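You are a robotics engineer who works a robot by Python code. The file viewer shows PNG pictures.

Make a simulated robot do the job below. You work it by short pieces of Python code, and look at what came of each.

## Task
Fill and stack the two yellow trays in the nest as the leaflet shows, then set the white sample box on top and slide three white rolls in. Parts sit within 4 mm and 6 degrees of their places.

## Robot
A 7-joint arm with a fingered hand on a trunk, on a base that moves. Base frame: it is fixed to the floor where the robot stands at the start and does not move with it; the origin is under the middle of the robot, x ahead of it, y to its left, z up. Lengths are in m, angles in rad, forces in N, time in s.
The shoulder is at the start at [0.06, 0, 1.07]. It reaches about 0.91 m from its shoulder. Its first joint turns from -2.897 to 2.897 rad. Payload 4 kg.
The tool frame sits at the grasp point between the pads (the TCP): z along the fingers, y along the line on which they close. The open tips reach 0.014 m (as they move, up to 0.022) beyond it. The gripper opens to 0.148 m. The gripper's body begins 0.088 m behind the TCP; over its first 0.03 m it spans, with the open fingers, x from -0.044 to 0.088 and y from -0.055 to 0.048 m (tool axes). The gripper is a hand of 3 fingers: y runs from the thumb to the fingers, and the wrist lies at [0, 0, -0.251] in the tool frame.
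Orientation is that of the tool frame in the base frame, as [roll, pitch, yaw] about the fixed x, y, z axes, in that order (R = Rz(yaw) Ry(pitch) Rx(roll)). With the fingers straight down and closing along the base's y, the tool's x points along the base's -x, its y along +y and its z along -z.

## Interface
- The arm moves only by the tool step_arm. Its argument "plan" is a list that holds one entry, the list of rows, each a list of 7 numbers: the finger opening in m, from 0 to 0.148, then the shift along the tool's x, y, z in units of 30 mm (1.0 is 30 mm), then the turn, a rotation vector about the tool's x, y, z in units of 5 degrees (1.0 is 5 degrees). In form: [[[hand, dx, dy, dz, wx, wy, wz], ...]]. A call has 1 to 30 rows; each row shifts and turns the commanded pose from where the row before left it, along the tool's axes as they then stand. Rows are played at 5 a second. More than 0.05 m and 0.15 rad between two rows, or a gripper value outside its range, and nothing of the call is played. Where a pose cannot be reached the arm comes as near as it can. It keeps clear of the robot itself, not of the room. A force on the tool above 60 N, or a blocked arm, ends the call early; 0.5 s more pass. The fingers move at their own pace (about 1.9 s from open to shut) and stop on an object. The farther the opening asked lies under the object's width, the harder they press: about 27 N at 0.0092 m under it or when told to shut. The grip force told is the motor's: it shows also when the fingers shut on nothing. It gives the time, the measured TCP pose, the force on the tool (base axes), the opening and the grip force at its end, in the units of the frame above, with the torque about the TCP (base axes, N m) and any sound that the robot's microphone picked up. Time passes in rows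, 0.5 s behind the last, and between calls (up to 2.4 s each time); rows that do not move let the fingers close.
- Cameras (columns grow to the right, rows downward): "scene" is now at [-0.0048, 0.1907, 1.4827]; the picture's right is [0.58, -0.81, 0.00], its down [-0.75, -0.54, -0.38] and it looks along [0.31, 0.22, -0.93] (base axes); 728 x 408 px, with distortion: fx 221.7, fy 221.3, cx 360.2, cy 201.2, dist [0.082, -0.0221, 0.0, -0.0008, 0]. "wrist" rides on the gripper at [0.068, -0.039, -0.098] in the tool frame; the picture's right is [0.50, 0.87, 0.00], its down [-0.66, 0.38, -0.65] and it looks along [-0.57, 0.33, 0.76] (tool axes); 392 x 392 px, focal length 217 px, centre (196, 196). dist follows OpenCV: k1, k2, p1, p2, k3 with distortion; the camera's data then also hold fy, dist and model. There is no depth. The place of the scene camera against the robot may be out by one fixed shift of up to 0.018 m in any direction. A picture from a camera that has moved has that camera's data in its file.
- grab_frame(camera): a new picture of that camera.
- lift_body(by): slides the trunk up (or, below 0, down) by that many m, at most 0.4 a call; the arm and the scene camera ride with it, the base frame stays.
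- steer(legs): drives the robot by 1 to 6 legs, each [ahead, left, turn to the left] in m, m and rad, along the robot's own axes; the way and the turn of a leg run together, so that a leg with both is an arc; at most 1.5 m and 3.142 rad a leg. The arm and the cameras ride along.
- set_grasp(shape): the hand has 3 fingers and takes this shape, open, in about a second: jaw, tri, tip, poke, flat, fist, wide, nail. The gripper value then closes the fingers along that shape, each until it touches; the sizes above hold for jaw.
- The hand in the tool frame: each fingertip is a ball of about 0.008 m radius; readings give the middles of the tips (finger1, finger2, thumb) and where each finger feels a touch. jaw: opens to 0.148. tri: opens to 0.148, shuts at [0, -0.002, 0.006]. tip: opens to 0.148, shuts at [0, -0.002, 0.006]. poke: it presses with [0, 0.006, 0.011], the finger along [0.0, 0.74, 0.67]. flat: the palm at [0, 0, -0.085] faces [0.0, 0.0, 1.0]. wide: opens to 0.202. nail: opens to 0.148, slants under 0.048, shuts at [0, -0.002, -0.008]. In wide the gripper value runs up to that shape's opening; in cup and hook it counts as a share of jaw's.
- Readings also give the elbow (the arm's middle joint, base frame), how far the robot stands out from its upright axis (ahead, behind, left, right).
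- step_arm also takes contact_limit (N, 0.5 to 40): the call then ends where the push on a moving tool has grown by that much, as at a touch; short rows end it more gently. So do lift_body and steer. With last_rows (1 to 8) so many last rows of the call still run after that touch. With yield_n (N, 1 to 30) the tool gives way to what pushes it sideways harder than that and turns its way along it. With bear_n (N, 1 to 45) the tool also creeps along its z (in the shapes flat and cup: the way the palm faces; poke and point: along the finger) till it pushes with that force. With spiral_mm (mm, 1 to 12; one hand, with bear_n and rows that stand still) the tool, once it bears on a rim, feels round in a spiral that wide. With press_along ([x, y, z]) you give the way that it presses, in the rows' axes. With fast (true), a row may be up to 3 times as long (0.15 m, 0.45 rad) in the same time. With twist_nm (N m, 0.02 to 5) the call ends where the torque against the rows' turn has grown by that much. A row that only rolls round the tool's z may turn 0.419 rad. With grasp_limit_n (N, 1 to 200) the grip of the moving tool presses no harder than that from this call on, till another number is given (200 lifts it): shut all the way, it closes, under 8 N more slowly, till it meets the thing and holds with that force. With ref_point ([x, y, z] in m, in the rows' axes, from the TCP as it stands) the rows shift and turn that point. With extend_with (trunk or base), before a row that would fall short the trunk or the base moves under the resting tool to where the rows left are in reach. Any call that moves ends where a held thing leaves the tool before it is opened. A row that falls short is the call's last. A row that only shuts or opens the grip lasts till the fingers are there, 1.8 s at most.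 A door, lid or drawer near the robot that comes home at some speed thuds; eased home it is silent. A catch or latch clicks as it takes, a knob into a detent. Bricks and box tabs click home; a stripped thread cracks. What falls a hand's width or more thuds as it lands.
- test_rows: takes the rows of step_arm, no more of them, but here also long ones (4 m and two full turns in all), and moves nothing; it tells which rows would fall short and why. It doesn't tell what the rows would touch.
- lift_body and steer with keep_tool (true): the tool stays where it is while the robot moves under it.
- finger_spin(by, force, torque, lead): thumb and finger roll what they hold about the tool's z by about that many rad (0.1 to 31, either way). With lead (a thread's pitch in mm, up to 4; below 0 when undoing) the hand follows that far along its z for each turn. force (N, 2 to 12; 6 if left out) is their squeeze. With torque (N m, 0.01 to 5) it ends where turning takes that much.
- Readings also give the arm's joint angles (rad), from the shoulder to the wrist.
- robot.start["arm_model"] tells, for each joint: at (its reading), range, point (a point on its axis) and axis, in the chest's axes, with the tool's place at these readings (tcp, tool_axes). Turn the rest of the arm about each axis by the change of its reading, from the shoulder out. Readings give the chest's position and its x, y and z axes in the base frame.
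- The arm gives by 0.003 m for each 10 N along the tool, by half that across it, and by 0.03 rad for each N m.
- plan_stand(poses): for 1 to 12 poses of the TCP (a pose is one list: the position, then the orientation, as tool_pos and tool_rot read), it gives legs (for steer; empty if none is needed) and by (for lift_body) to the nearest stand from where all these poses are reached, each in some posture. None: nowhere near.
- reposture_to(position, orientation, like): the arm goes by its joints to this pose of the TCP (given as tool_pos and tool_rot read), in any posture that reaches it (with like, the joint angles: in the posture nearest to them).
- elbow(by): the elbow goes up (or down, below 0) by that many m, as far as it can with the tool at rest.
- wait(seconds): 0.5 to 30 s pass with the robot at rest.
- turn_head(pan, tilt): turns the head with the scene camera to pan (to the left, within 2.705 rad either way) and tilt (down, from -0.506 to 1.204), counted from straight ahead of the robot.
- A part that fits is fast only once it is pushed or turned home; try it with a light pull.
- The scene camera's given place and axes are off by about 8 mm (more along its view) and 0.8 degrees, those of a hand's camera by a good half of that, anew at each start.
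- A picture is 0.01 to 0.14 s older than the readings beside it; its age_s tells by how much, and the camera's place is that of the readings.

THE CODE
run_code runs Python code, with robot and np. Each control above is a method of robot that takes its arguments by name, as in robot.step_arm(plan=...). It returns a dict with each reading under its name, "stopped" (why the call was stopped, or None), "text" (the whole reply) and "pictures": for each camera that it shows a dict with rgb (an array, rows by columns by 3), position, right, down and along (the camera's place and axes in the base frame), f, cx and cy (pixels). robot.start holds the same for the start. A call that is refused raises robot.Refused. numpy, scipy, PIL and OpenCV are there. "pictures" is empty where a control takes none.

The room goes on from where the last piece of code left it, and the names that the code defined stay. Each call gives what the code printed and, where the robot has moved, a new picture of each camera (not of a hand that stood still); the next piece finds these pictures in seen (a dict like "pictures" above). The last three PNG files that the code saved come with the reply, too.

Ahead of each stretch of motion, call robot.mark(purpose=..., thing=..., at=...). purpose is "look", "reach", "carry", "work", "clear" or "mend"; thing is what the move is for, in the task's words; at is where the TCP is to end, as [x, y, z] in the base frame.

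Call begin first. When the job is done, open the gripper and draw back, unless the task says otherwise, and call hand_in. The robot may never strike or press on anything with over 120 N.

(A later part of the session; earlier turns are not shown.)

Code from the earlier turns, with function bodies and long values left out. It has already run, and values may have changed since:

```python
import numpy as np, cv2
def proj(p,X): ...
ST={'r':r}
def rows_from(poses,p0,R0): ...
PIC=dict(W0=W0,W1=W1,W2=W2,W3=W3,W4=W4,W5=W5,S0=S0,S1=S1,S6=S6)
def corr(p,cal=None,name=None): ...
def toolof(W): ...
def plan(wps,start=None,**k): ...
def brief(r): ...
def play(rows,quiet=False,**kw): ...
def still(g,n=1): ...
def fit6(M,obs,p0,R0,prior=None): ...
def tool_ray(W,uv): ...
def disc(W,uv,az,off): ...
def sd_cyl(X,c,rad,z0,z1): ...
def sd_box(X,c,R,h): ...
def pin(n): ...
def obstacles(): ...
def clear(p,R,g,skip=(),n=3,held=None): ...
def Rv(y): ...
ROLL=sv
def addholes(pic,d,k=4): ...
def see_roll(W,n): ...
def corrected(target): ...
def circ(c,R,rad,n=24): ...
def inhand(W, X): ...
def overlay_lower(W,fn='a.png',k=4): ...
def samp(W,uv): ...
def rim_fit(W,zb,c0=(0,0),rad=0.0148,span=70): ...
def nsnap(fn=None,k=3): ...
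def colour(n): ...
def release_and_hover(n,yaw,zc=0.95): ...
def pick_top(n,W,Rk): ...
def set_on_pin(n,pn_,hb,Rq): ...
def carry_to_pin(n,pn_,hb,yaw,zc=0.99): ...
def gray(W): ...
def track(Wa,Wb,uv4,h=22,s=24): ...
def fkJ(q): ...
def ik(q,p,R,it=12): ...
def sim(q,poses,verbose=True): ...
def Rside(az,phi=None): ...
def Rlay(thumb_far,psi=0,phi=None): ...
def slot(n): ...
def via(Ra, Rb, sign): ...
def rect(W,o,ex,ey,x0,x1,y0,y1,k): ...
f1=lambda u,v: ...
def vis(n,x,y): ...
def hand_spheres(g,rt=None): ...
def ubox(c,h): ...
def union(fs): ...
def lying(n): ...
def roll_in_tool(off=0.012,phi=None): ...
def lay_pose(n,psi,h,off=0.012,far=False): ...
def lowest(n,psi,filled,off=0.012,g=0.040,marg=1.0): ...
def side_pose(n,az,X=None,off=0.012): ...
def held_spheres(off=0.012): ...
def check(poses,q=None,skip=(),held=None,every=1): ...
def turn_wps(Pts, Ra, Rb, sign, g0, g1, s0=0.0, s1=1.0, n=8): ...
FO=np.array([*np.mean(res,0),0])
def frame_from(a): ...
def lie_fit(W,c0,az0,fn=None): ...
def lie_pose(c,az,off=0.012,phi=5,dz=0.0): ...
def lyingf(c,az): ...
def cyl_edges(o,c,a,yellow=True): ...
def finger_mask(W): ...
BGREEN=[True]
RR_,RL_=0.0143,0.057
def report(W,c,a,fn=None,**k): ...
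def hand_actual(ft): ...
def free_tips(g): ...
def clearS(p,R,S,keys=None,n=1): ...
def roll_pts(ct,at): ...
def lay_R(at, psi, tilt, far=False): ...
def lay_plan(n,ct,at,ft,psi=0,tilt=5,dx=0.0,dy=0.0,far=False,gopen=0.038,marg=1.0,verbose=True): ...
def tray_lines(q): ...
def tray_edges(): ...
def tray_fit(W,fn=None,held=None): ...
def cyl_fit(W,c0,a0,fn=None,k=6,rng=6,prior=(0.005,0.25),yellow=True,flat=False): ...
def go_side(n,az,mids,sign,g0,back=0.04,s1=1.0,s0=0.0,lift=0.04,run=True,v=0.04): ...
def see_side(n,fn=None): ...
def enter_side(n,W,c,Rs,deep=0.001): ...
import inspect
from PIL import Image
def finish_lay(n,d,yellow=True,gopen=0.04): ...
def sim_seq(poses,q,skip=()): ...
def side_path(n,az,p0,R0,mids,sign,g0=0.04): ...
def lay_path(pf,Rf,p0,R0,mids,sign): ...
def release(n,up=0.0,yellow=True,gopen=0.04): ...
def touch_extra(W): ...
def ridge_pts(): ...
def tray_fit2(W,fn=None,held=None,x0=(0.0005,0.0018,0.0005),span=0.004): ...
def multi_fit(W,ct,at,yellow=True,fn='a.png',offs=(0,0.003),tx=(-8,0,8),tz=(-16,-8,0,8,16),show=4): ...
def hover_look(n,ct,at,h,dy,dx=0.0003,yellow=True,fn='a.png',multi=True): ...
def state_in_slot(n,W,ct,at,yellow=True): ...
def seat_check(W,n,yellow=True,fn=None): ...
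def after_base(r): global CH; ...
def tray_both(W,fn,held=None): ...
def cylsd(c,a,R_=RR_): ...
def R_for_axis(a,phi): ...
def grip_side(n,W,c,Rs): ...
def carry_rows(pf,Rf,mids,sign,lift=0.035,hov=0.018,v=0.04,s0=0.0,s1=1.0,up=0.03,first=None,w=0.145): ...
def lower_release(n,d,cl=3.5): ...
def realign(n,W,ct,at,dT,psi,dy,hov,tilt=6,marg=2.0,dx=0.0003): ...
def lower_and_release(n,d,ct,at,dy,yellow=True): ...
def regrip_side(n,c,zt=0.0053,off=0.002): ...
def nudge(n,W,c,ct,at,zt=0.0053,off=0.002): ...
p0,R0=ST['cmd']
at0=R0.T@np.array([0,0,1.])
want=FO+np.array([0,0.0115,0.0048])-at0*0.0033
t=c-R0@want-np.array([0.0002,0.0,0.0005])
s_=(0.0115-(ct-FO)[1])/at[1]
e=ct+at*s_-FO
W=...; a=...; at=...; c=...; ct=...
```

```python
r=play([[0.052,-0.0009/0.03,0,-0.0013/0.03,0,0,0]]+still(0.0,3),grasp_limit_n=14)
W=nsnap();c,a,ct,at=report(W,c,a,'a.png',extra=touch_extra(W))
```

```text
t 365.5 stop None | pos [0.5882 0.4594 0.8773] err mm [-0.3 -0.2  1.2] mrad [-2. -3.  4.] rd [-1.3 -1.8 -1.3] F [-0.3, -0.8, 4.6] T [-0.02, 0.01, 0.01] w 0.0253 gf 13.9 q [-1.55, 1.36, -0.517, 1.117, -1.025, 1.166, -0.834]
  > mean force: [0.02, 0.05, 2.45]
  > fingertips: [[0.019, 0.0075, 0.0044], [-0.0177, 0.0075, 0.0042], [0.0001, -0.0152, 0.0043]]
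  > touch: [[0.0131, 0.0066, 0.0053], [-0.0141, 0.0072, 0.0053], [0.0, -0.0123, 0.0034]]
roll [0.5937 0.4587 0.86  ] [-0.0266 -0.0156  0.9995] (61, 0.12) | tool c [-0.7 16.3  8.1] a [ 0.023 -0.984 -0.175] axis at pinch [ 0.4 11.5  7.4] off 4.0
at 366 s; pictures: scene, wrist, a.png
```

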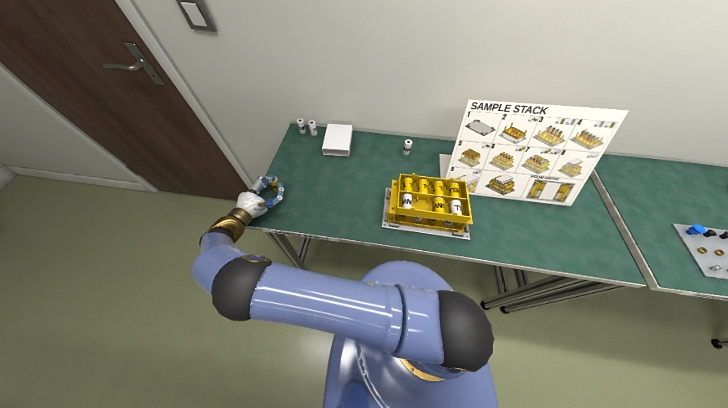

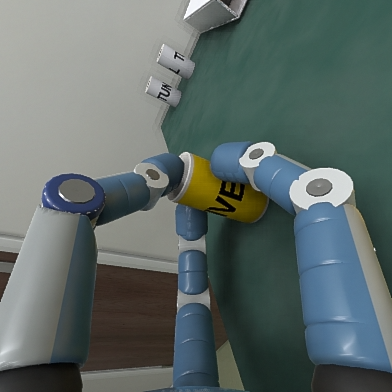

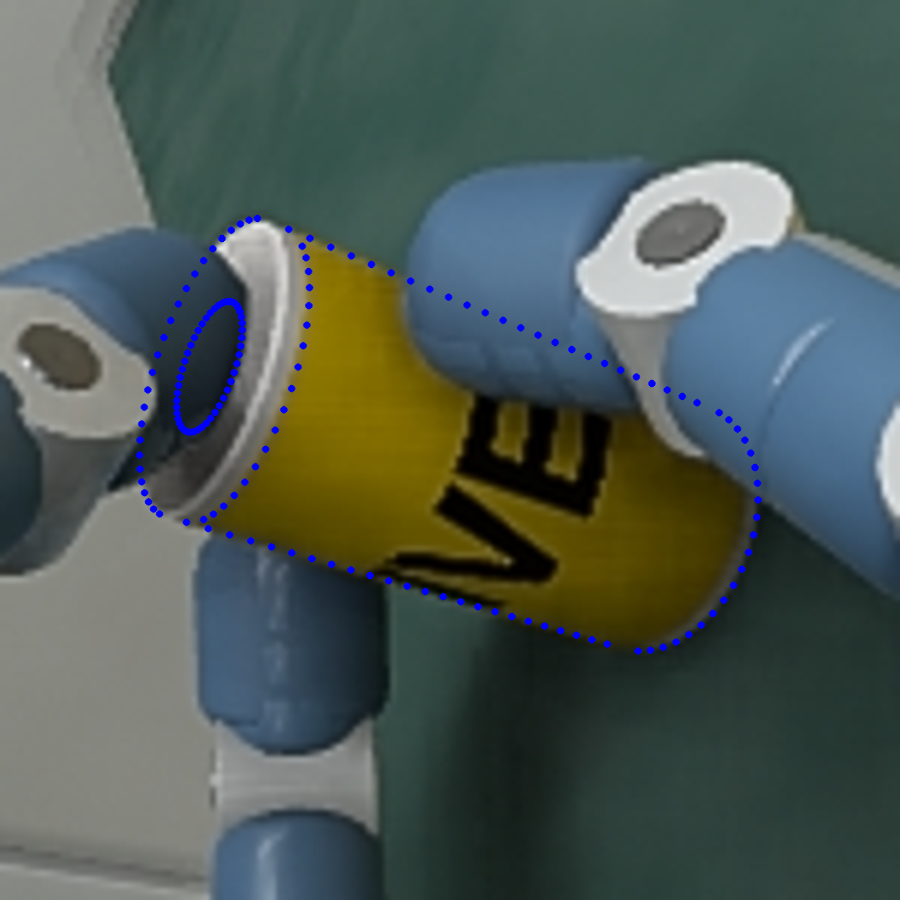

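```python
r=play(still(0.052,2))
W=nsnap();BGREEN[0]=True
c,a,ct,at=report(W,c,[0,0,1.],None,prior=(0.003,0.002),rng=4)
p,R=toolof(W);p0,R0=ST['cmd'];want=FO+np.array([0,0.0115,0.0038])-at*0.0032
t=c-R0@want-np.array([0.0,0.0,0.0005]);print(((t-p0)*1000).round(1),((R@(ct-want))*1000).round(1))
r=play(plan([(t,R0,0.052)],v=0.004,ease=False))
W=nsnap();c,a,ct,at=report(W,c,[0,0,1.],'b.png',prior=(0.002,0.002),rng=3)
s_=(0.0115-(ct-FO)[1])/at[1];e=ct+at*s_-FO
if abs(e[0])<0.0015 and 0.0032<e[2]<0.0042 and 0.002<s_<0.0045:
    r=play(still(0.0,3),grasp_limit_n=14)
    W=nsnap();c,a,ct,at=report(W,c,a,'a.png',extra=touch_extra(W))
```

```text
t 367.5 stop None | pos [0.5882 0.4596 0.877 ] err mm [-0.4  0.   0.9] mrad [-2. -1.  4.] rd [-1.3 -1.8 -1.4] F [0.1, 0.1, 0.1] T [0.0, 0.03, 0.01] w 0.0515 gf 0.1 q [-1.55, 1.36, -0.517, 1.117, -1.023, 1.166, -0.834]
  > mean force: [-0.06, 0.13, 0.83]
  > fingertips: [[0.0291, 0.0165, 0.006], [-0.0287, 0.017, 0.0065], [-0.0002, -0.0343, 0.0059]]
roll [0.5942 0.4587 0.8596] [-0.0009 -0.0003  1.    ] (131, 0.16) | tool c [-0.7 16.3  8.6] a [ 0.002 -0.988 -0.155] axis at pinch [ 0.4 11.5  8. ] off 3.9
[ 3.6 -1.5 -1. ] [ 3.9 -1.5 -1.4]
t 368.1 stop None | pos [0.5937 0.4577 0.8748] err mm [ 1.6 -0.4 -0.4] mrad [-1. -1.  2.] rd [-2.1 -2.7 -1.1] F [0.3, 0.4, 0.0] T [0.0, -0.04, 0.03] w 0.0515 gf 0.0 q [-1.543, 1.363, -0.518, 1.115, -1.026, 1.159, -0.831]
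  > fingertips: [[0.0291, 0.0165, 0.006], [-0.0287, 0.017, 0.0065], [-0.0002, -0.0343, 0.0059]]
roll [0.5952 0.4585 0.8596] [-0.0009 -0.0006  1.    ] (145, 0.24) | tool c [-1.2 14.8  3.6] a [ 0.002 -0.988 -0.156] axis at pinch [-0.2 11.5  3.2] off 2.5
t 369.9 stop None | pos [0.5948 0.4563 0.8761] err mm [ 2.6 -1.9  1. ] mrad [-2. -6.  0.] rd [-1.  -1.1 -0.2] F [2.9, -1.3, 6.1] T [-0.02, -0.07, -0.02] w 0.0279 gf 14.0 q [-1.543, 1.363, -0.52, 1.115, -1.028, 1.161, -0.831]
  > mean force: [0.73, -0.41, 1.58]
  > fingertips: [[0.018, 0.0054, 0.0047], [-0.0209, 0.0067, 0.0046], [0.0003, -0.0188, 0.004]]
  > touch: [[0.012, 0.006, 0.0043], [-0.0161, 0.0082, 0.0041], [-0.0009, -0.0121, 0.0053]]
roll [0.5945 0.4592 0.858 ] [-0.0126 -0.0146  0.9998] (86, 0.26) | tool c [-2.8 18.   1.7] a [ 0.018 -0.987 -0.158] axis at pinch [-1.6 11.5  0.8] off 5.7
at 370 s; pictures: scene, wrist, b.png, a.png
```

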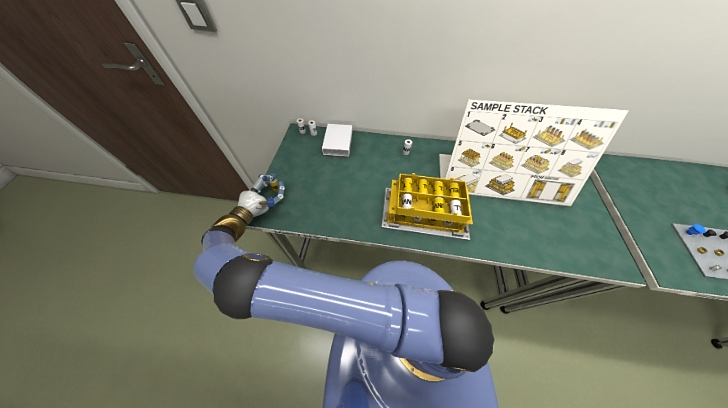

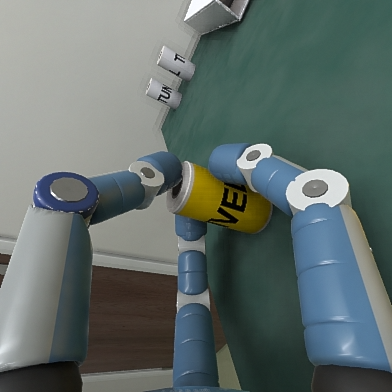

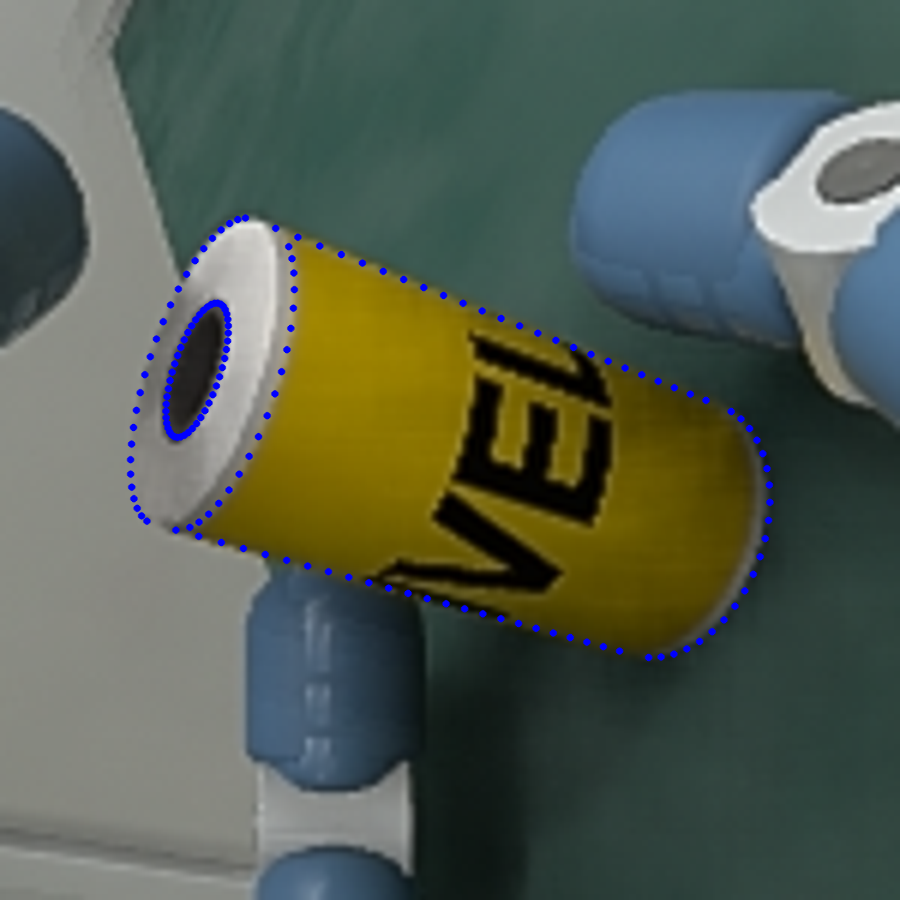

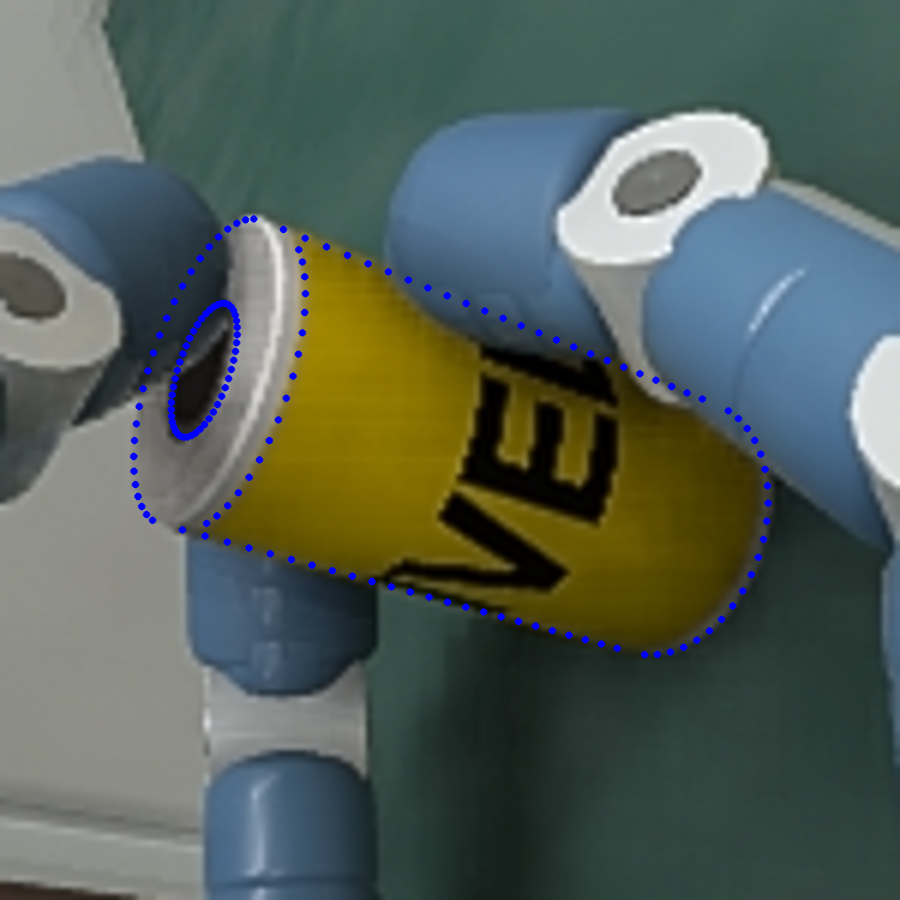

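```python
r=play(still(0.052,2))
W=nsnap();BGREEN[0]=True
c,a,ct,at=report(W,c,[0,0,1.],None,prior=(0.003,0.002),rng=4)
R6=Rside(-15,6);p0,R0=ST['cmd'];at0=R6.T@np.array([0,0,1.]);want=FO+np.array([0,0.0115,0.0049])-at0*0.0038
t=c-R6@want-np.array([0.0005,0.0,0.0003]);print(((t-p0)*1000).round(1),clear(t,R6,0.052))
r=play(plan([(t,R6,0.052)],v=0.004,w=0.02,ease=False),contact_limit=4)
W=nsnap();c,a,ct,at=report(W,c,[0,0,1.],'b.png',prior=(0.002,0.002),rng=3)
s_=(0.0115-(ct-FO)[1])/at[1];e=ct+at*s_-FO
if abs(e[0])<0.0025 and 0.003<e[2]<0.007 and 0.002<s_<0.0055 and not r['stopped']:
    adj=e[2]-0.0048
    r=play(([[0.052,0.7*e[0]/0.03,0,adj/0.03,0,0,0]] if abs(adj)>0.0006 or abs(e[0])>0.0012 else [])+still(0.0,3),grasp_limit_n=14)
    W=nsnap();c,a,ct,at=report(W,c,a,'a.png',extra=touch_extra(W))
```

```text
t 372.0 stop None | pos [0.5947 0.4566 0.8758] err mm [ 2.5 -1.6  0.7] mrad [-2. -6.  1.] rd [-1.  -1.  -0.1] F [-0.5, 0.1, 0.3] T [-0.03, 0.02, -0.01] w 0.0538 gf 0.0 q [-1.543, 1.363, -0.522, 1.117, -1.028, 1.159, -0.831]
  > mean force: [0.37, -0.08, 1.44]
  > fingertips: [[0.0299, 0.016, 0.0057], [-0.03, 0.0164, 0.0064], [-0.0003, -0.0338, 0.0061]]
roll [0.5937 0.4585 0.8584] [-0.001  -0.0002  1.    ] (142, 0.25) | tool c [-1.6 17.4  1.2] a [ 0.001 -0.989 -0.151] axis at pinch [-0.5 11.5  0.4] off 5.1
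[-2.7  0.2 -0.4] [(6.7, 'table'), (212.7, 'box'), (291.3, 'w1')]
t 372.9 stop None | pos [0.5897 0.458  0.8749] err mm [ 0.3 -0.4  0.2] mrad [-3.  1.  3.] rd [-2.3  0.2 -0.9] F [0.6, -0.1, -0.1] T [-0.02, 0.0, 0.01] w 0.054 gf 0.0 q [-1.555, 1.398, -0.532, 1.093, -1.035, 1.194, -0.815]
  > fingertips: [[0.0299, 0.016, 0.0057], [-0.03, 0.0164, 0.0064], [-0.0003, -0.0338, 0.0061]]
roll [0.5937 0.4588 0.8593] [-0.0011  0.0002  1.    ] (144, 0.25) | tool c [-1.8 15.1  5.3] a [ 0.003 -0.994 -0.106] axis at pinch [-0.7 11.5  5. ] off 2.8
t 375.0 stop None | pos [0.5886 0.4589 0.8762] err mm [-0.8  0.5  1.5] mrad [-2. -1.  2.] rd [-1.9 -2.8 -1.4] F [0.3, -1.1, 3.4] T [0.05, 0.03, -0.01] w 0.0287 gf 13.6 q [-1.557, 1.396, -0.534, 1.094, -1.037, 1.194, -0.815]
  > mean force: [0.05, 0.15, 0.61]
  > fingertips: [[0.0189, 0.0076, 0.0042], [-0.0191, 0.0067, 0.0031], [0.0006, -0.0167, 0.0043]]
  > touch: [[0.014, 0.008, 0.0056], [-0.0137, 0.007, 0.0049], [-0.0003, -0.0135, 0.0032]]
roll [0.5936 0.4579 0.86  ] [-0.033  -0.0068  0.9994] (61, 0.11) | tool c [-0.3 15.6  6.7] a [ 0.017 -0.991 -0.133] axis at pinch [ 0.8 11.5  6.3] off 3.3
at 375 s; pictures: scene, wrist, b.png, a.png
```

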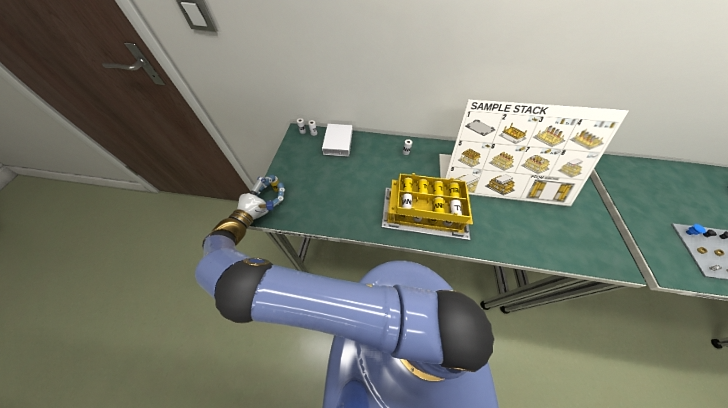

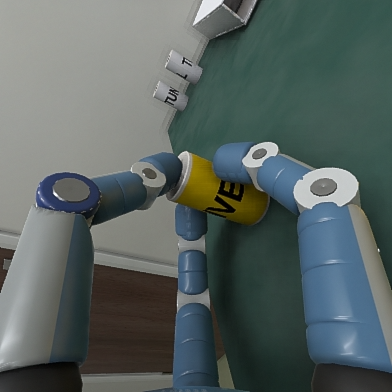

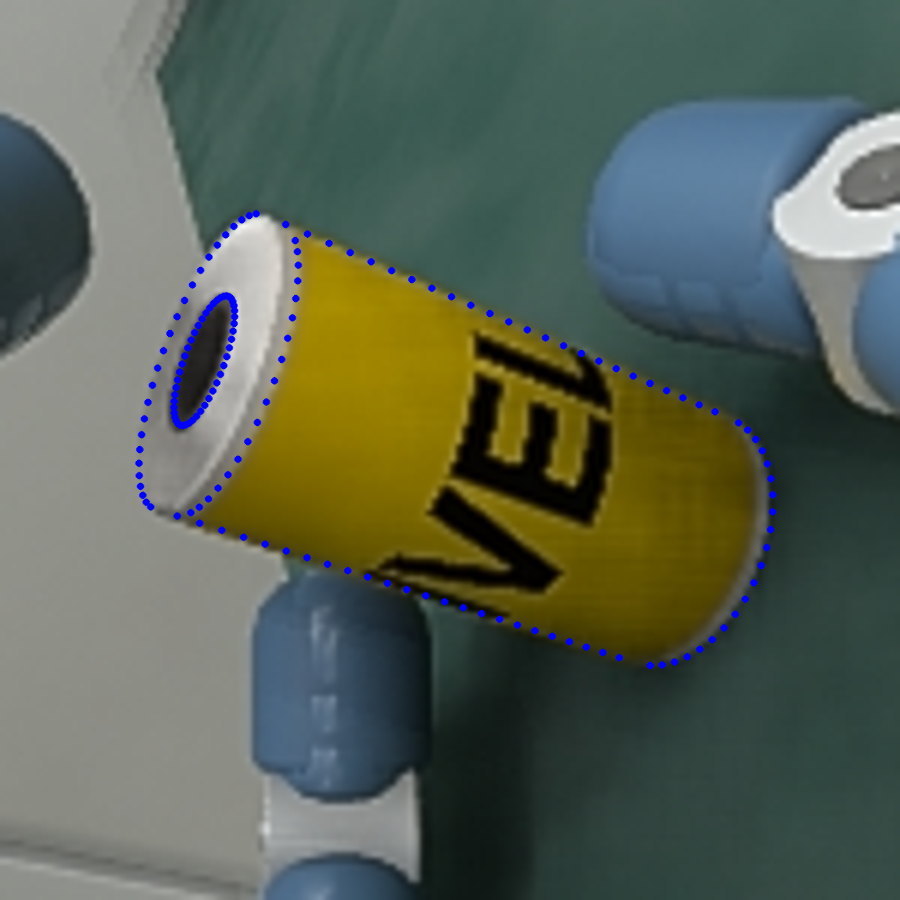

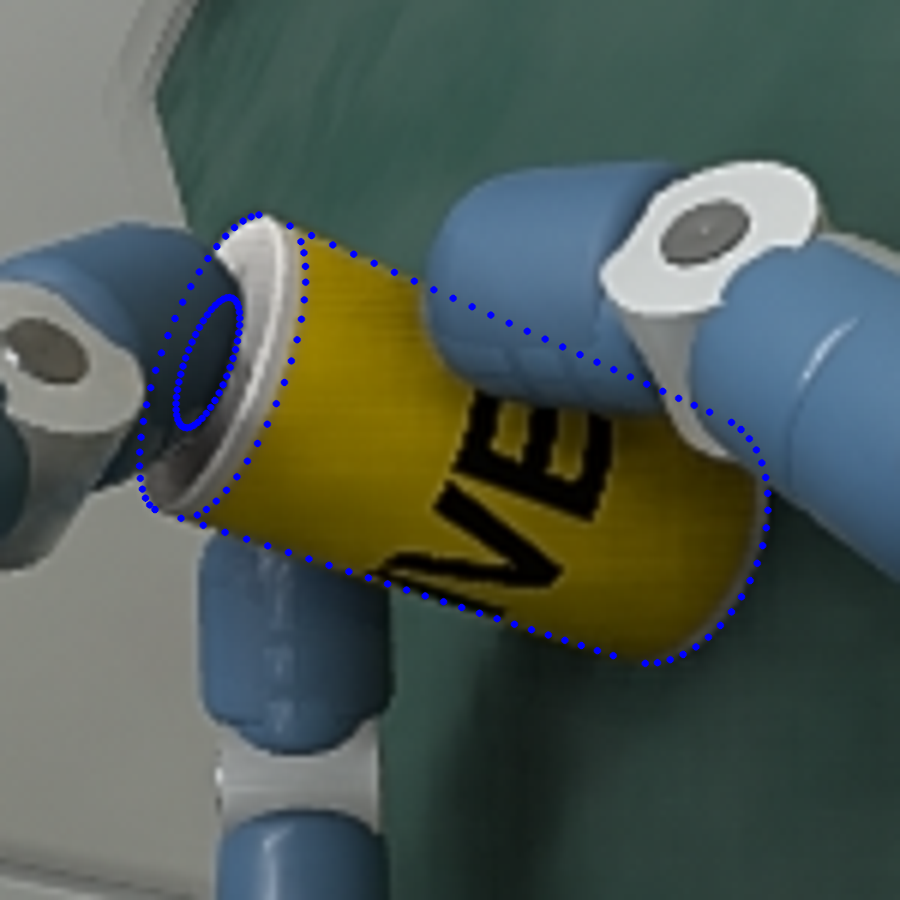

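```python
ROLL.pop('y5',None)
pf,Rf,h=lay_plan('F1',ct,at,W['r']['fingertips'],0,tilt=4,dx=0.0003,marg=2.0)
robot.mark(purpose='carry',thing='yellow roll to the upper tray, front row',at=[float(x) for x in pf])
p0,R0=ST['cmd']
r=play(rows_from([(p0+[0,0,0.002],R0,0.015),(p0+[0,0,0.006],R0,0.015)],p0,R0))
W=nsnap();c,a,ct,at=multi_fit(W,ct,at,True,'a.png',offs=(0,0.003),tx=(0,),tz=(-5,0,5),show=2)
```

```text
F1 psi 0 tilt 4 drop 31.5 (2.0, 'uwalls') roll gaps [(2.2, 'uwalls'), (3.5, 'udiv'), (8.4, 'LB1')]
t 375.9 stop None | pos [0.5883 0.4571 0.88  ] err mm [-1.2 -1.3 -0.8] mrad [-3.  0.  2.] rd [-0.7  0.5 -0.2] F [-0.3, 0.4, 0.5] T [0.01, -0.04, 0.0] w 0.0277 gf 14.8 q [-1.56, 1.381, -0.536, 1.112, -1.038, 1.19, -0.817]
  > fingertips: [[0.0189, 0.0076, 0.0042], [-0.0176, 0.0086, 0.0041], [0.0005, -0.0134, 0.0037]]
  > touch: [[0.0133, 0.0077, 0.0052], [-0.0133, 0.0076, 0.0058], [0.0001, -0.0095, 0.0041]]
(57, 0.1) [ 0.5 17.9 12.6] [-0.004 -0.932 -0.362]
(57, 0.12) [ 0.5 17.9 12.5] [-0.006 -0.933 -0.361]
roll [0.5984 0.4538 0.8609] [-0.252   0.0748  0.9648] (57, 0.12) | tool c [ 0.5 17.9 12.6] a [-0.005 -0.932 -0.362] axis at pinch [ 1.5 11.5 10.4] off 5.9
at 376 s; pictures: scene, wrist, a.png
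```

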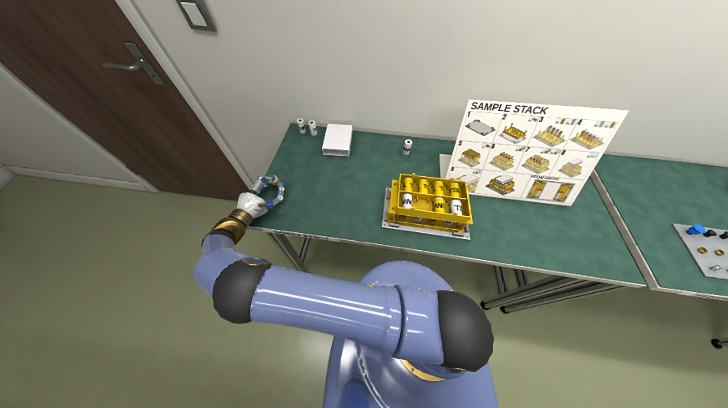

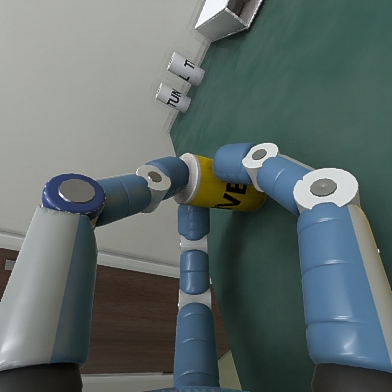

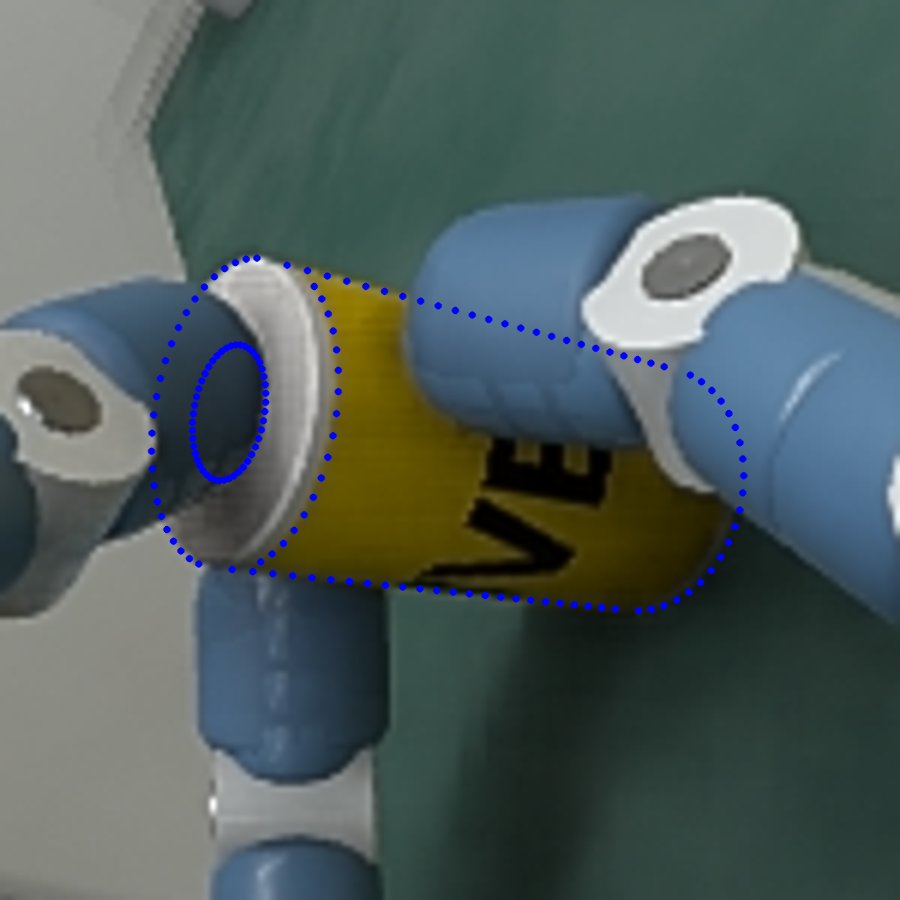

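```python
robot.mark(purpose='mend',thing='yellow roll, safer grip',at=[float(x) for x in ST['cmd'][0]])
r=play(still(0.054,2))
W=nsnap('b.png');BGREEN[0]=True;q=corr(W)
res=[]
for dx_ in (0,0.006,0.012):
    cc,aa,qq=cyl_fit(W,[0.596+dx_,0.456-dx_*0.27,0.8595],[0,0,1.],None,prior=(0.004,0.002),rng=6);res.append((qq[0]-60*qq[1],cc,qq))
res.sort(key=lambda x:-x[0]);print(res)
c,a,ct,at=report(W,res[0][1],[0,0,1.],'a.png',prior=(0.003,0.002),rng=3)
```

```text
t 377.7 stop None | pos [0.5882 0.4572 0.8798] err mm [-1.2 -1.1 -0.9] mrad [-3. -0.  2.] rd [-0.6  0.6 -0.1] F [-0.2, -0.4, 0.5] T [0.0, -0.03, 0.01] w 0.053 gf 0.1 q [-1.56, 1.382, -0.536, 1.11, -1.038, 1.19, -0.817]
  > mean force: [0.16, 0.05, 0.5]
  > fingertips: [[0.0306, 0.0171, 0.0062], [-0.0292, 0.017, 0.0065], [0.0011, -0.0343, 0.0058]]
[(129.6, array([0.6064, 0.4511, 0.8582]), (138, 0.14)), (129.0, array([0.6063, 0.4511, 0.8583]), (138, 0.15)), (129.0, array([0.6065, 0.4511, 0.8582]), (138, 0.15))]
roll [0.6065 0.4511 0.8582] [-0.0009  0.0002  1.    ] (138, 0.15) | tool c [ 1.1 19.6 21.4] a [ 0.003 -0.995 -0.105] axis at pinch [ 2.2 11.5 20.6] off 7.2
at 378 s; pictures: scene, wrist, b.png, a.png
```

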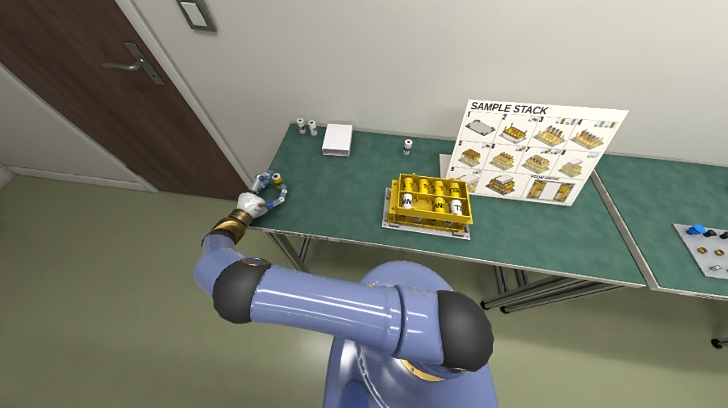

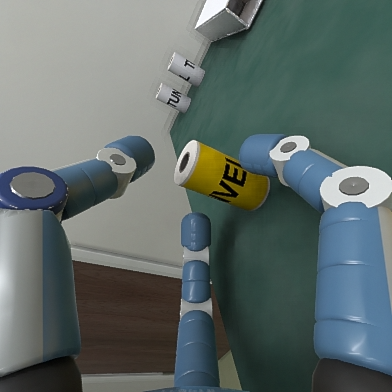

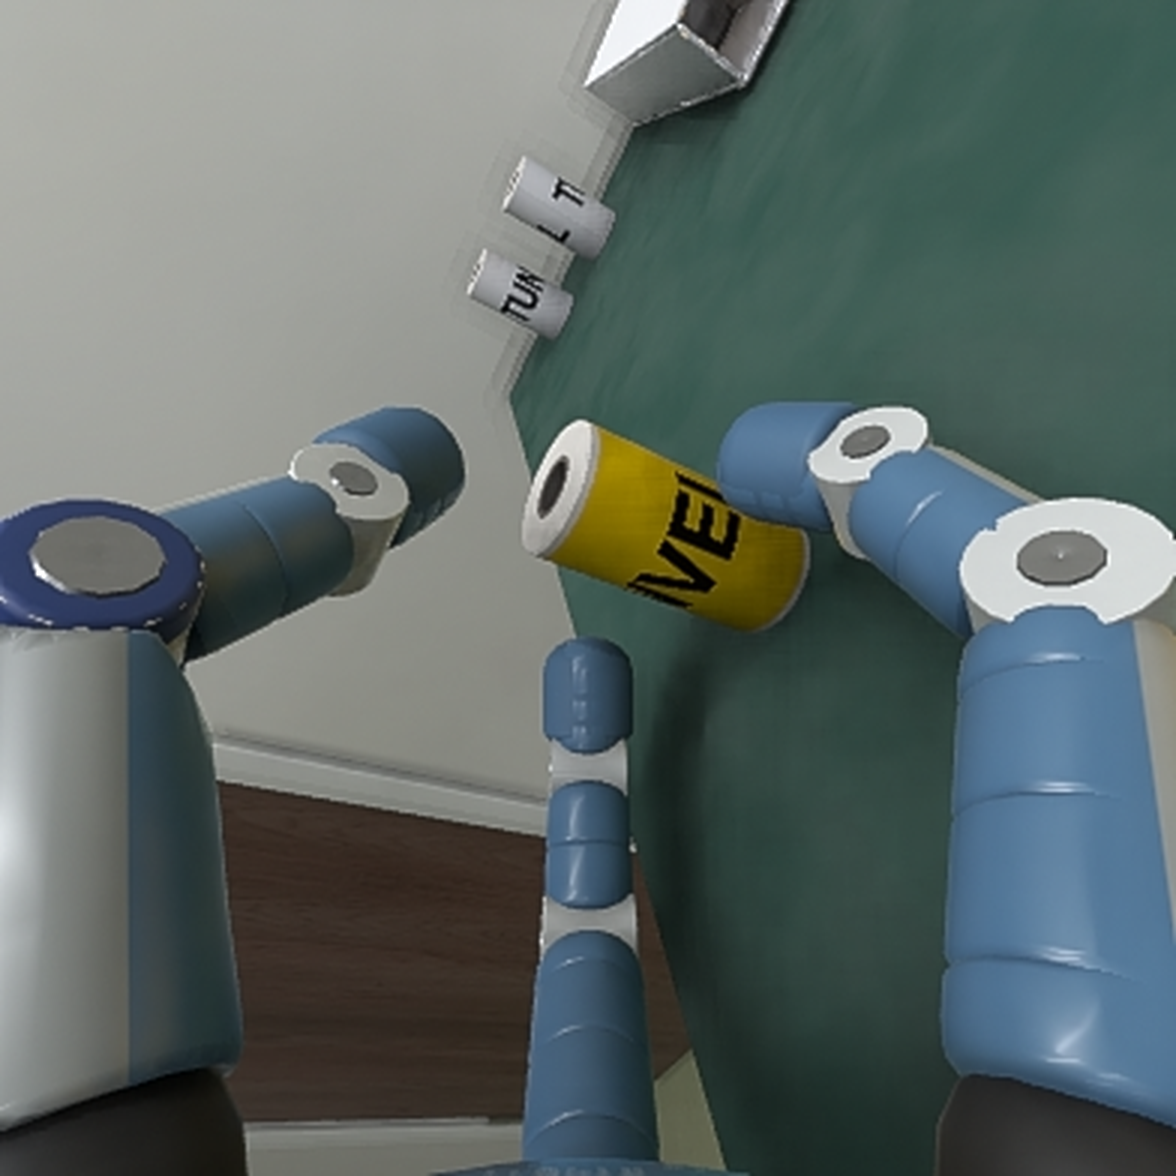

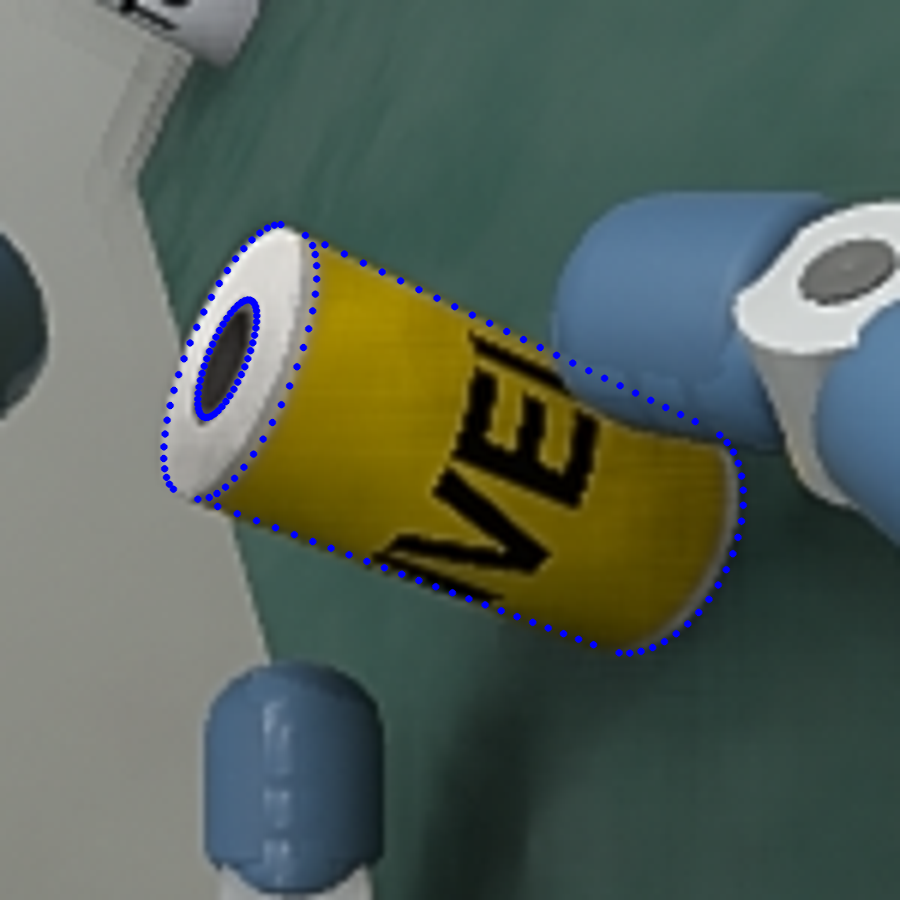

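```python
def unwrap(W,c,a,ref=None):
    q=corr(W);p,R=toolof(W);e1=-R[:,2] if ref is None else ref;e1=e1-a*(e1@a);e1/=np.linalg.norm(e1);e2=np.cross(a,e1)
    th=np.radians(np.arange(-180,180,1.0));ss=np.linspace(0.012,-0.012,41)
    E=np.outer(np.cos(th),e1)+np.outer(np.sin(th),e2)
    X=c+ss[:,None,None]*a+E[None]*RR_
    uv=proj(q,X.reshape(-1,3));I=samp(W,uv).reshape(41,360,3)
    v=q['position']-X;v/=np.linalg.norm(v,axis=2,keepdims=True);vis=(v*E[None]).sum(2)>0.3
    blue=(I[...,2]>I[...,0]*1.3+8)
    L=I[...,0];top=np.percentile(np.where(blue,0,L),85,axis=0)
    D=np.clip(1-L/np.maximum(top,20),0,1)
    M=vis&~cv2.dilate(blue.astype(np.uint8),np.ones((5,9),np.uint8)).astype(bool)
    return D,M
LIST=[]
for k,Wk in PIC.items():
    if 'r' not in Wk or not k.startswith('W') or not k[1:].isdigit(): continue
    pk,Rk=toolof(Wk)
    if abs(Rk[2,2])<0.25 and pk[2]<0.882 and Wk['r']['gripper_width']<0.033: LIST.append(k)
ims=[];UW={}
for k in LIST:
    Wk=PIC[k];pk,Rk=toolof(Wk);BGREEN[0]=True
    yl=np.ptp(samp(Wk,np.array([[215,195.]]))[0])>50
    best=None
    for z0 in (0.002,0.005,0.008):
        c_,a_,qq=cyl_fit(Wk,pk+Rk@[-0.001,0.016,z0],[0,0,1.],None,prior=(0.003,0.02),yellow=yl,rng=4)
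        if best is None or qq[0]-100*qq[1]>best[0]: best=(qq[0]-100*qq[1],c_,a_)
    UW[k]=unwrap(Wk,best[1],best[2]);print(k,pk.round(3),(Rk.T@(best[1]-pk)*1000).round(1))
    ims.append(np.where(UW[k][1],255*(1-UW[k][0]),128)[:,130:310])
A=np.vstack([np.vstack([i,np.zeros((2,180))]) for i in ims]).astype(np.uint8)
Image.fromarray(A).resize((180*3,A.shape[0]*2)).save('a.png')
```

```text
W56 [0.835 0.127 0.877] [-0.7 15.1  4.7]
W57 [0.835 0.127 0.877] [-1.4 15.6  5.6]
W64 [0.861 0.072 0.876] [-0.8 17.   5.4]
W70 [ 0.546 -0.604  0.876] [-0.6 15.8  5.4]
W76 [ 0.577 -0.505  0.877] [ 0.4 14.3  3.7]
W83 [ 0.808 -0.631  0.877] [-0.2 15.6  5.1]
W91 [0.517 0.46  0.875] [-0.6 16.3  6.8]
W107 [0.566 0.269 0.877] [-1.  15.6  3.4]
W113 [0.59  0.457 0.876] [-0.7 17.   0.3]
W117 [0.588 0.46  0.877] [-0.9 17.2  1.4]
W120 [0.585 0.461 0.875] [-0.8 14.1  7.8]
W123 [0.588 0.46  0.873] [-2.8 13.3  4.9]
W124 [0.59  0.457 0.875] [-1.8 14.9  0.7]
W128 [0.582 0.463 0.874] [ 1.1 14.9  9.2]
W131 [0.588 0.459 0.877] [-0.4 16.3  7.8]
W134 [0.595 0.456 0.876] [-1.8 17.4  0.5]
W137 [0.589 0.459 0.876] [-0.2 15.7  6.6]
W138 [0.588 0.457 0.88 ] [ 0.5 19.1  7.6]
at 378 s; pictures: a.png
```

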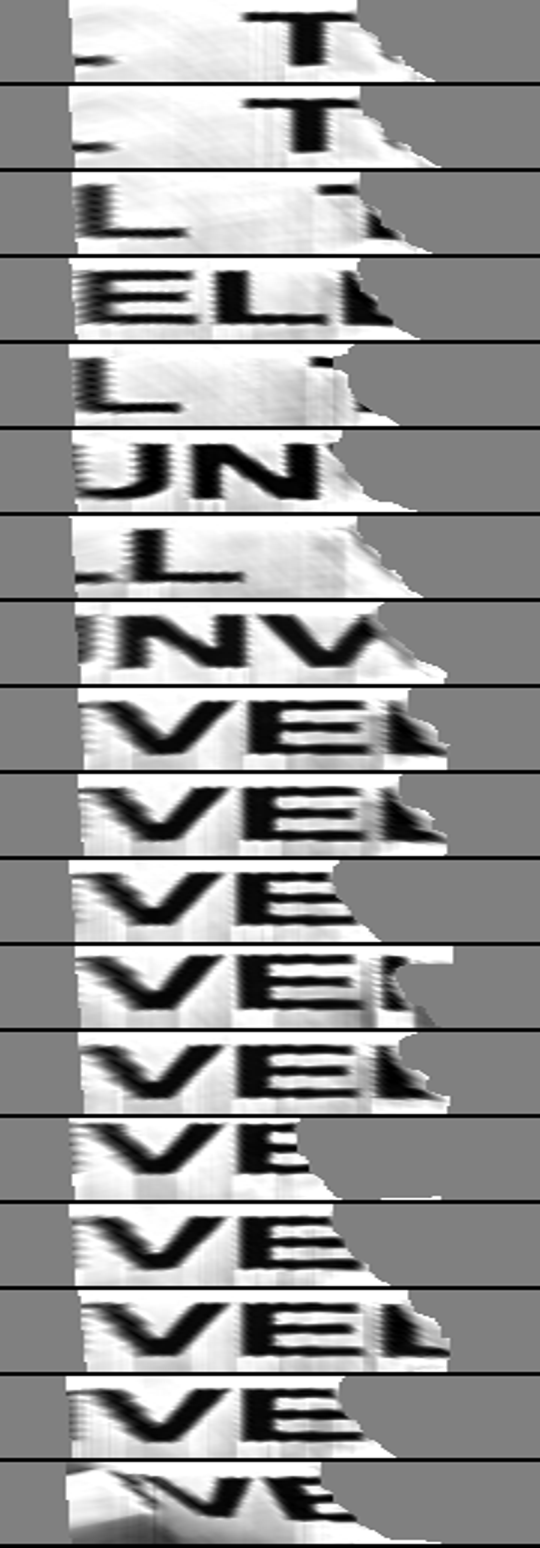

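```python
P0={'W56':-41,'W64':-17.3,'W70':72.3,'W76':-19.3,'W83':207.3,'W91':1.7,'W107':183,'W131':126}
def make_tpl(Ps):
    S=np.zeros((41,360));N=np.zeros((41,360))
    for k,P in Ps.items():
        D,M=UW[k];sh=-int(round(P));S+=np.roll(D*M,sh,1);N+=np.roll(M,sh,1)
    return S/np.maximum(N,1),N>0
TPL,TM=make_tpl(P0)
def label_P(D,M):
    sc=[]
    for P in range(360):
        T_,M_=np.roll(TPL,P,1),np.roll(TM,P,1)&M
        if M_.sum()<0.5*M.sum(): sc.append(-1);continue
        x,y=D[M_]-D[M_].mean(),T_[M_]-T_[M_].mean();sc.append((x@y)/np.sqrt((x@x)*(y@y)+1e-9))
    sc=np.array(sc);j=int(sc.argmax());a_,b_,c_=sc[j-1],sc[j],sc[(j+1)%360]
    return j+0.5*(a_-c_)/(a_-2*b_+c_),round(float(b_),2)
for k in LIST[:-1]:
    P,s=label_P(*UW[k]);print(k,round(P,1),'phase',round((P-3.8+11.25)%22.5-11.25,1),s)
def flat_turn(W,c,Rs):
    # turn of the hand about the vertical (deg) that brings two flats to face the fingers
    D,M=unwrap(W,c,np.array([0,0,1.]),-Rs[:,2]);P,s=label_P(D,M);ph=(P-3.8+11.25)%22.5-11.25
    print('label',round(P,1),'match',s,'turn hand by',round(ph,1));return ph
ph=flat_turn(W,c,toolof(W)[1])
Image.fromarray((np.where(TM,255*(1-TPL),128)).astype(np.uint8)).resize((1440,164)).save('a.png')
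```

```text
W56 318.7 phase -0.1 0.98
W57 319.3 phase 0.5 0.98
W64 343.3 phase 2.0 0.97
W70 72.1 phase 0.8 0.98
W76 341.4 phase 0.1 0.94
W83 207.0 phase 0.7 0.98
W91 1.6 phase -2.2 0.97
W107 183.0 phase -0.8 0.98
W113 128.8 phase -10.0 0.95
W117 127.0 phase 10.7 0.94
W120 124.7 phase 8.4 0.97
W123 125.2 phase 8.9 0.78
W124 125.2 phase 8.9 0.95
W128 125.3 phase 9.0 0.5
W131 125.8 phase 9.5 0.98
W134 127.0 phase 10.7 0.95
W137 126.5 phase 10.2 0.96
Traceback (most recent call last):
  File "code165", line 23, in <module>
    ph=flat_turn(W,c,toolof(W)[1])
                     ~~~~~~^^^
  File "code18", line 7, in toolof
    R=orth(Rc(W))@RM.T;return W['position']-R@TM,R
                                            ~^~~
ValueError: matmul: Input operand 1 has a mismatch in its core dimension 0, with gufunc signature (n?,k),(k,m?)->(n?,m?) (size 41 is different from 3)
at 378 s; pictures: none, as the robot has not moved
```

```python
import linecache,re
TMASK=TM.copy()
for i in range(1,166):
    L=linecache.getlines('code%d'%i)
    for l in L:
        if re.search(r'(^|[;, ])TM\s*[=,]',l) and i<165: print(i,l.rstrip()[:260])
```

```text
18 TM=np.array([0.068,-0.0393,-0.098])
at 378 s; pictures: none, as the robot has not moved
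```

```python
TM=np.array([0.068,-0.0393,-0.098])
exec(inspect.getsource(label_P).replace('np.roll(TM,','np.roll(TMASK,'))
import types
used=set()
def names(co):
    s=set(co.co_names)
    for k in co.co_consts:
        if isinstance(k,types.CodeType): s|=names(k)
    return s
for k,v in list(globals().items()):
    if isinstance(v,types.FunctionType) and v.__globals__ is globals():
        for n in names(v.__code__):
            if n in globals() and not callable(globals()[n]) and not isinstance(globals()[n],types.ModuleType): used.add(n)
print(sorted(used))
print(toolof(W)[0],ST['cmd'][0])
ph=flat_turn(W,c,toolof(W)[1])
```

```text
['AM', 'BGREEN', 'CAL', 'CH', 'DOWN', 'EXTRA', 'FO', 'GC', 'HC', 'HR_', 'LAB', 'NP', 'OBS', 'OFF', 'PHI', 'PIC', 'PINCH', 'PLACED', 'PTU', 'RIMO', 'RL_', 'RM', 'RNG', 'ROLL', 'RR_', 'RTU', 'SG', 'ST', 'TABY', 'TABZ', 'TL', 'TM', 'TMASK', 'TPL', 'TU', 'UK', 'UW', 'ZR', 'ZT', 'at', 'c_', 'ct', 'ex', 'ey', 'hb', 'o', 'robot', 'sign', 'x']
[0.5882 0.4572 0.8798] [0.5894 0.4584 0.8808]
label 125.7 match 0.92 turn hand by 9.4
at 378 s; pictures: none, as the robot has not moved
```

```python
ROLL['y5']=c[:2].copy()
Rs=Rside(-15+ph,8);p0,R0=ST['cmd'];at0=Rs.T@np.array([0,0,1.]);want=FO+np.array([0,0.0115,0.0047])-at0*0.0028
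t=c-Rs@want+(p0-toolof(W)[0])*0.5-np.array([0.0005,0,0.0003]);print(((t-p0)*1000).round(1),clear(t,Rs,0.052))
r=play(plan([(t-Rs[:,2]*0.006,Rs,0.054),(t,Rs,0.052)],v=0.006,w=0.06,blend=0.002))
W=nsnap();c,a,ct,at=report(W,c,[0,0,1.],'b.png',prior=(0.002,0.002),rng=3);flat_turn(W,c,toolof(W)[1])
s_=(0.0115-(ct-FO)[1])/at[1];e=ct+at*s_-FO
if abs(e[0])<0.0028 and 0.0028<e[2]<0.0068 and 0.0005<s_<0.0055 and not r['stopped']:
    adj=e[2]-0.0047
    r=play(([[0.052,0.7*e[0]/0.03,0,adj/0.03,0,0,0]] if abs(adj)>0.0007 or abs(e[0])>0.0012 else [])+still(0.0,3),grasp_limit_n=14)
    W=nsnap();c,a,ct,at=report(W,c,a,'a.png',extra=touch_extra(W))
```

```text
[14.1 -7.4 -6.7] [(6.0, 'y5'), (9.1, 'table'), (193.0, 'box')]
t 379.4 stop None | pos [0.603  0.4503 0.8733] err mm [-0.6 -0.6 -0.7] mrad [ 3. -0. -1.] rd [-0.1 -2.1 -0. ] F [0.2, 0.9, -0.2] T [-0.02, 0.01, 0.01] w 0.0532 gf 0.2 q [-1.618, 1.314, -0.604, 1.365, -1.196, 0.939, -0.628]
  > fingertips: [[0.0306, 0.0171, 0.0062], [-0.0292, 0.017, 0.0065], [0.0011, -0.0343, 0.0058]]
roll [0.6068 0.4517 0.8584] [-0.0007 -0.0005  1.    ] (140, 0.29) | tool c [-1.7 14.3  5.7] a [-0.002 -0.99  -0.14 ] axis at pinch [-0.7 11.5  5.5] off 1.9
label 117.9 match 0.94 turn hand by 1.6
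t 381.4 stop None | pos [0.6057 0.4515 0.8755] err mm [1.3 0.2 1.6] mrad [ 4. -5.  1.] rd [-3.  -2.3 -1.2] F [-0.4, -0.3, 4.5] T [-0.02, -0.08, 0.02] w 0.0277 gf 13.6 q [-1.618, 1.314, -0.604, 1.36, -1.197, 0.942, -0.63]
  > mean force: [0.13, -0.05, 2.97]
  > fingertips: [[0.0188, 0.0077, 0.0043], [-0.0186, 0.0082, 0.0049], [0.0001, -0.0157, 0.0033]]
  > touch: [[0.014, 0.0077, 0.0051], [-0.0141, 0.0082, 0.0053], [0.0, -0.0144, 0.0047]]
roll [0.6095 0.4521 0.8592] [ 0.0078 -0.0301  0.9995] (60, 0.15) | tool c [-0.9 15.6  5.8] a [ 0.025 -0.992 -0.124] axis at pinch [ 0.3 11.5  5.4] off 3.3
at 381 s; pictures: scene, wrist, b.png, a.png
```

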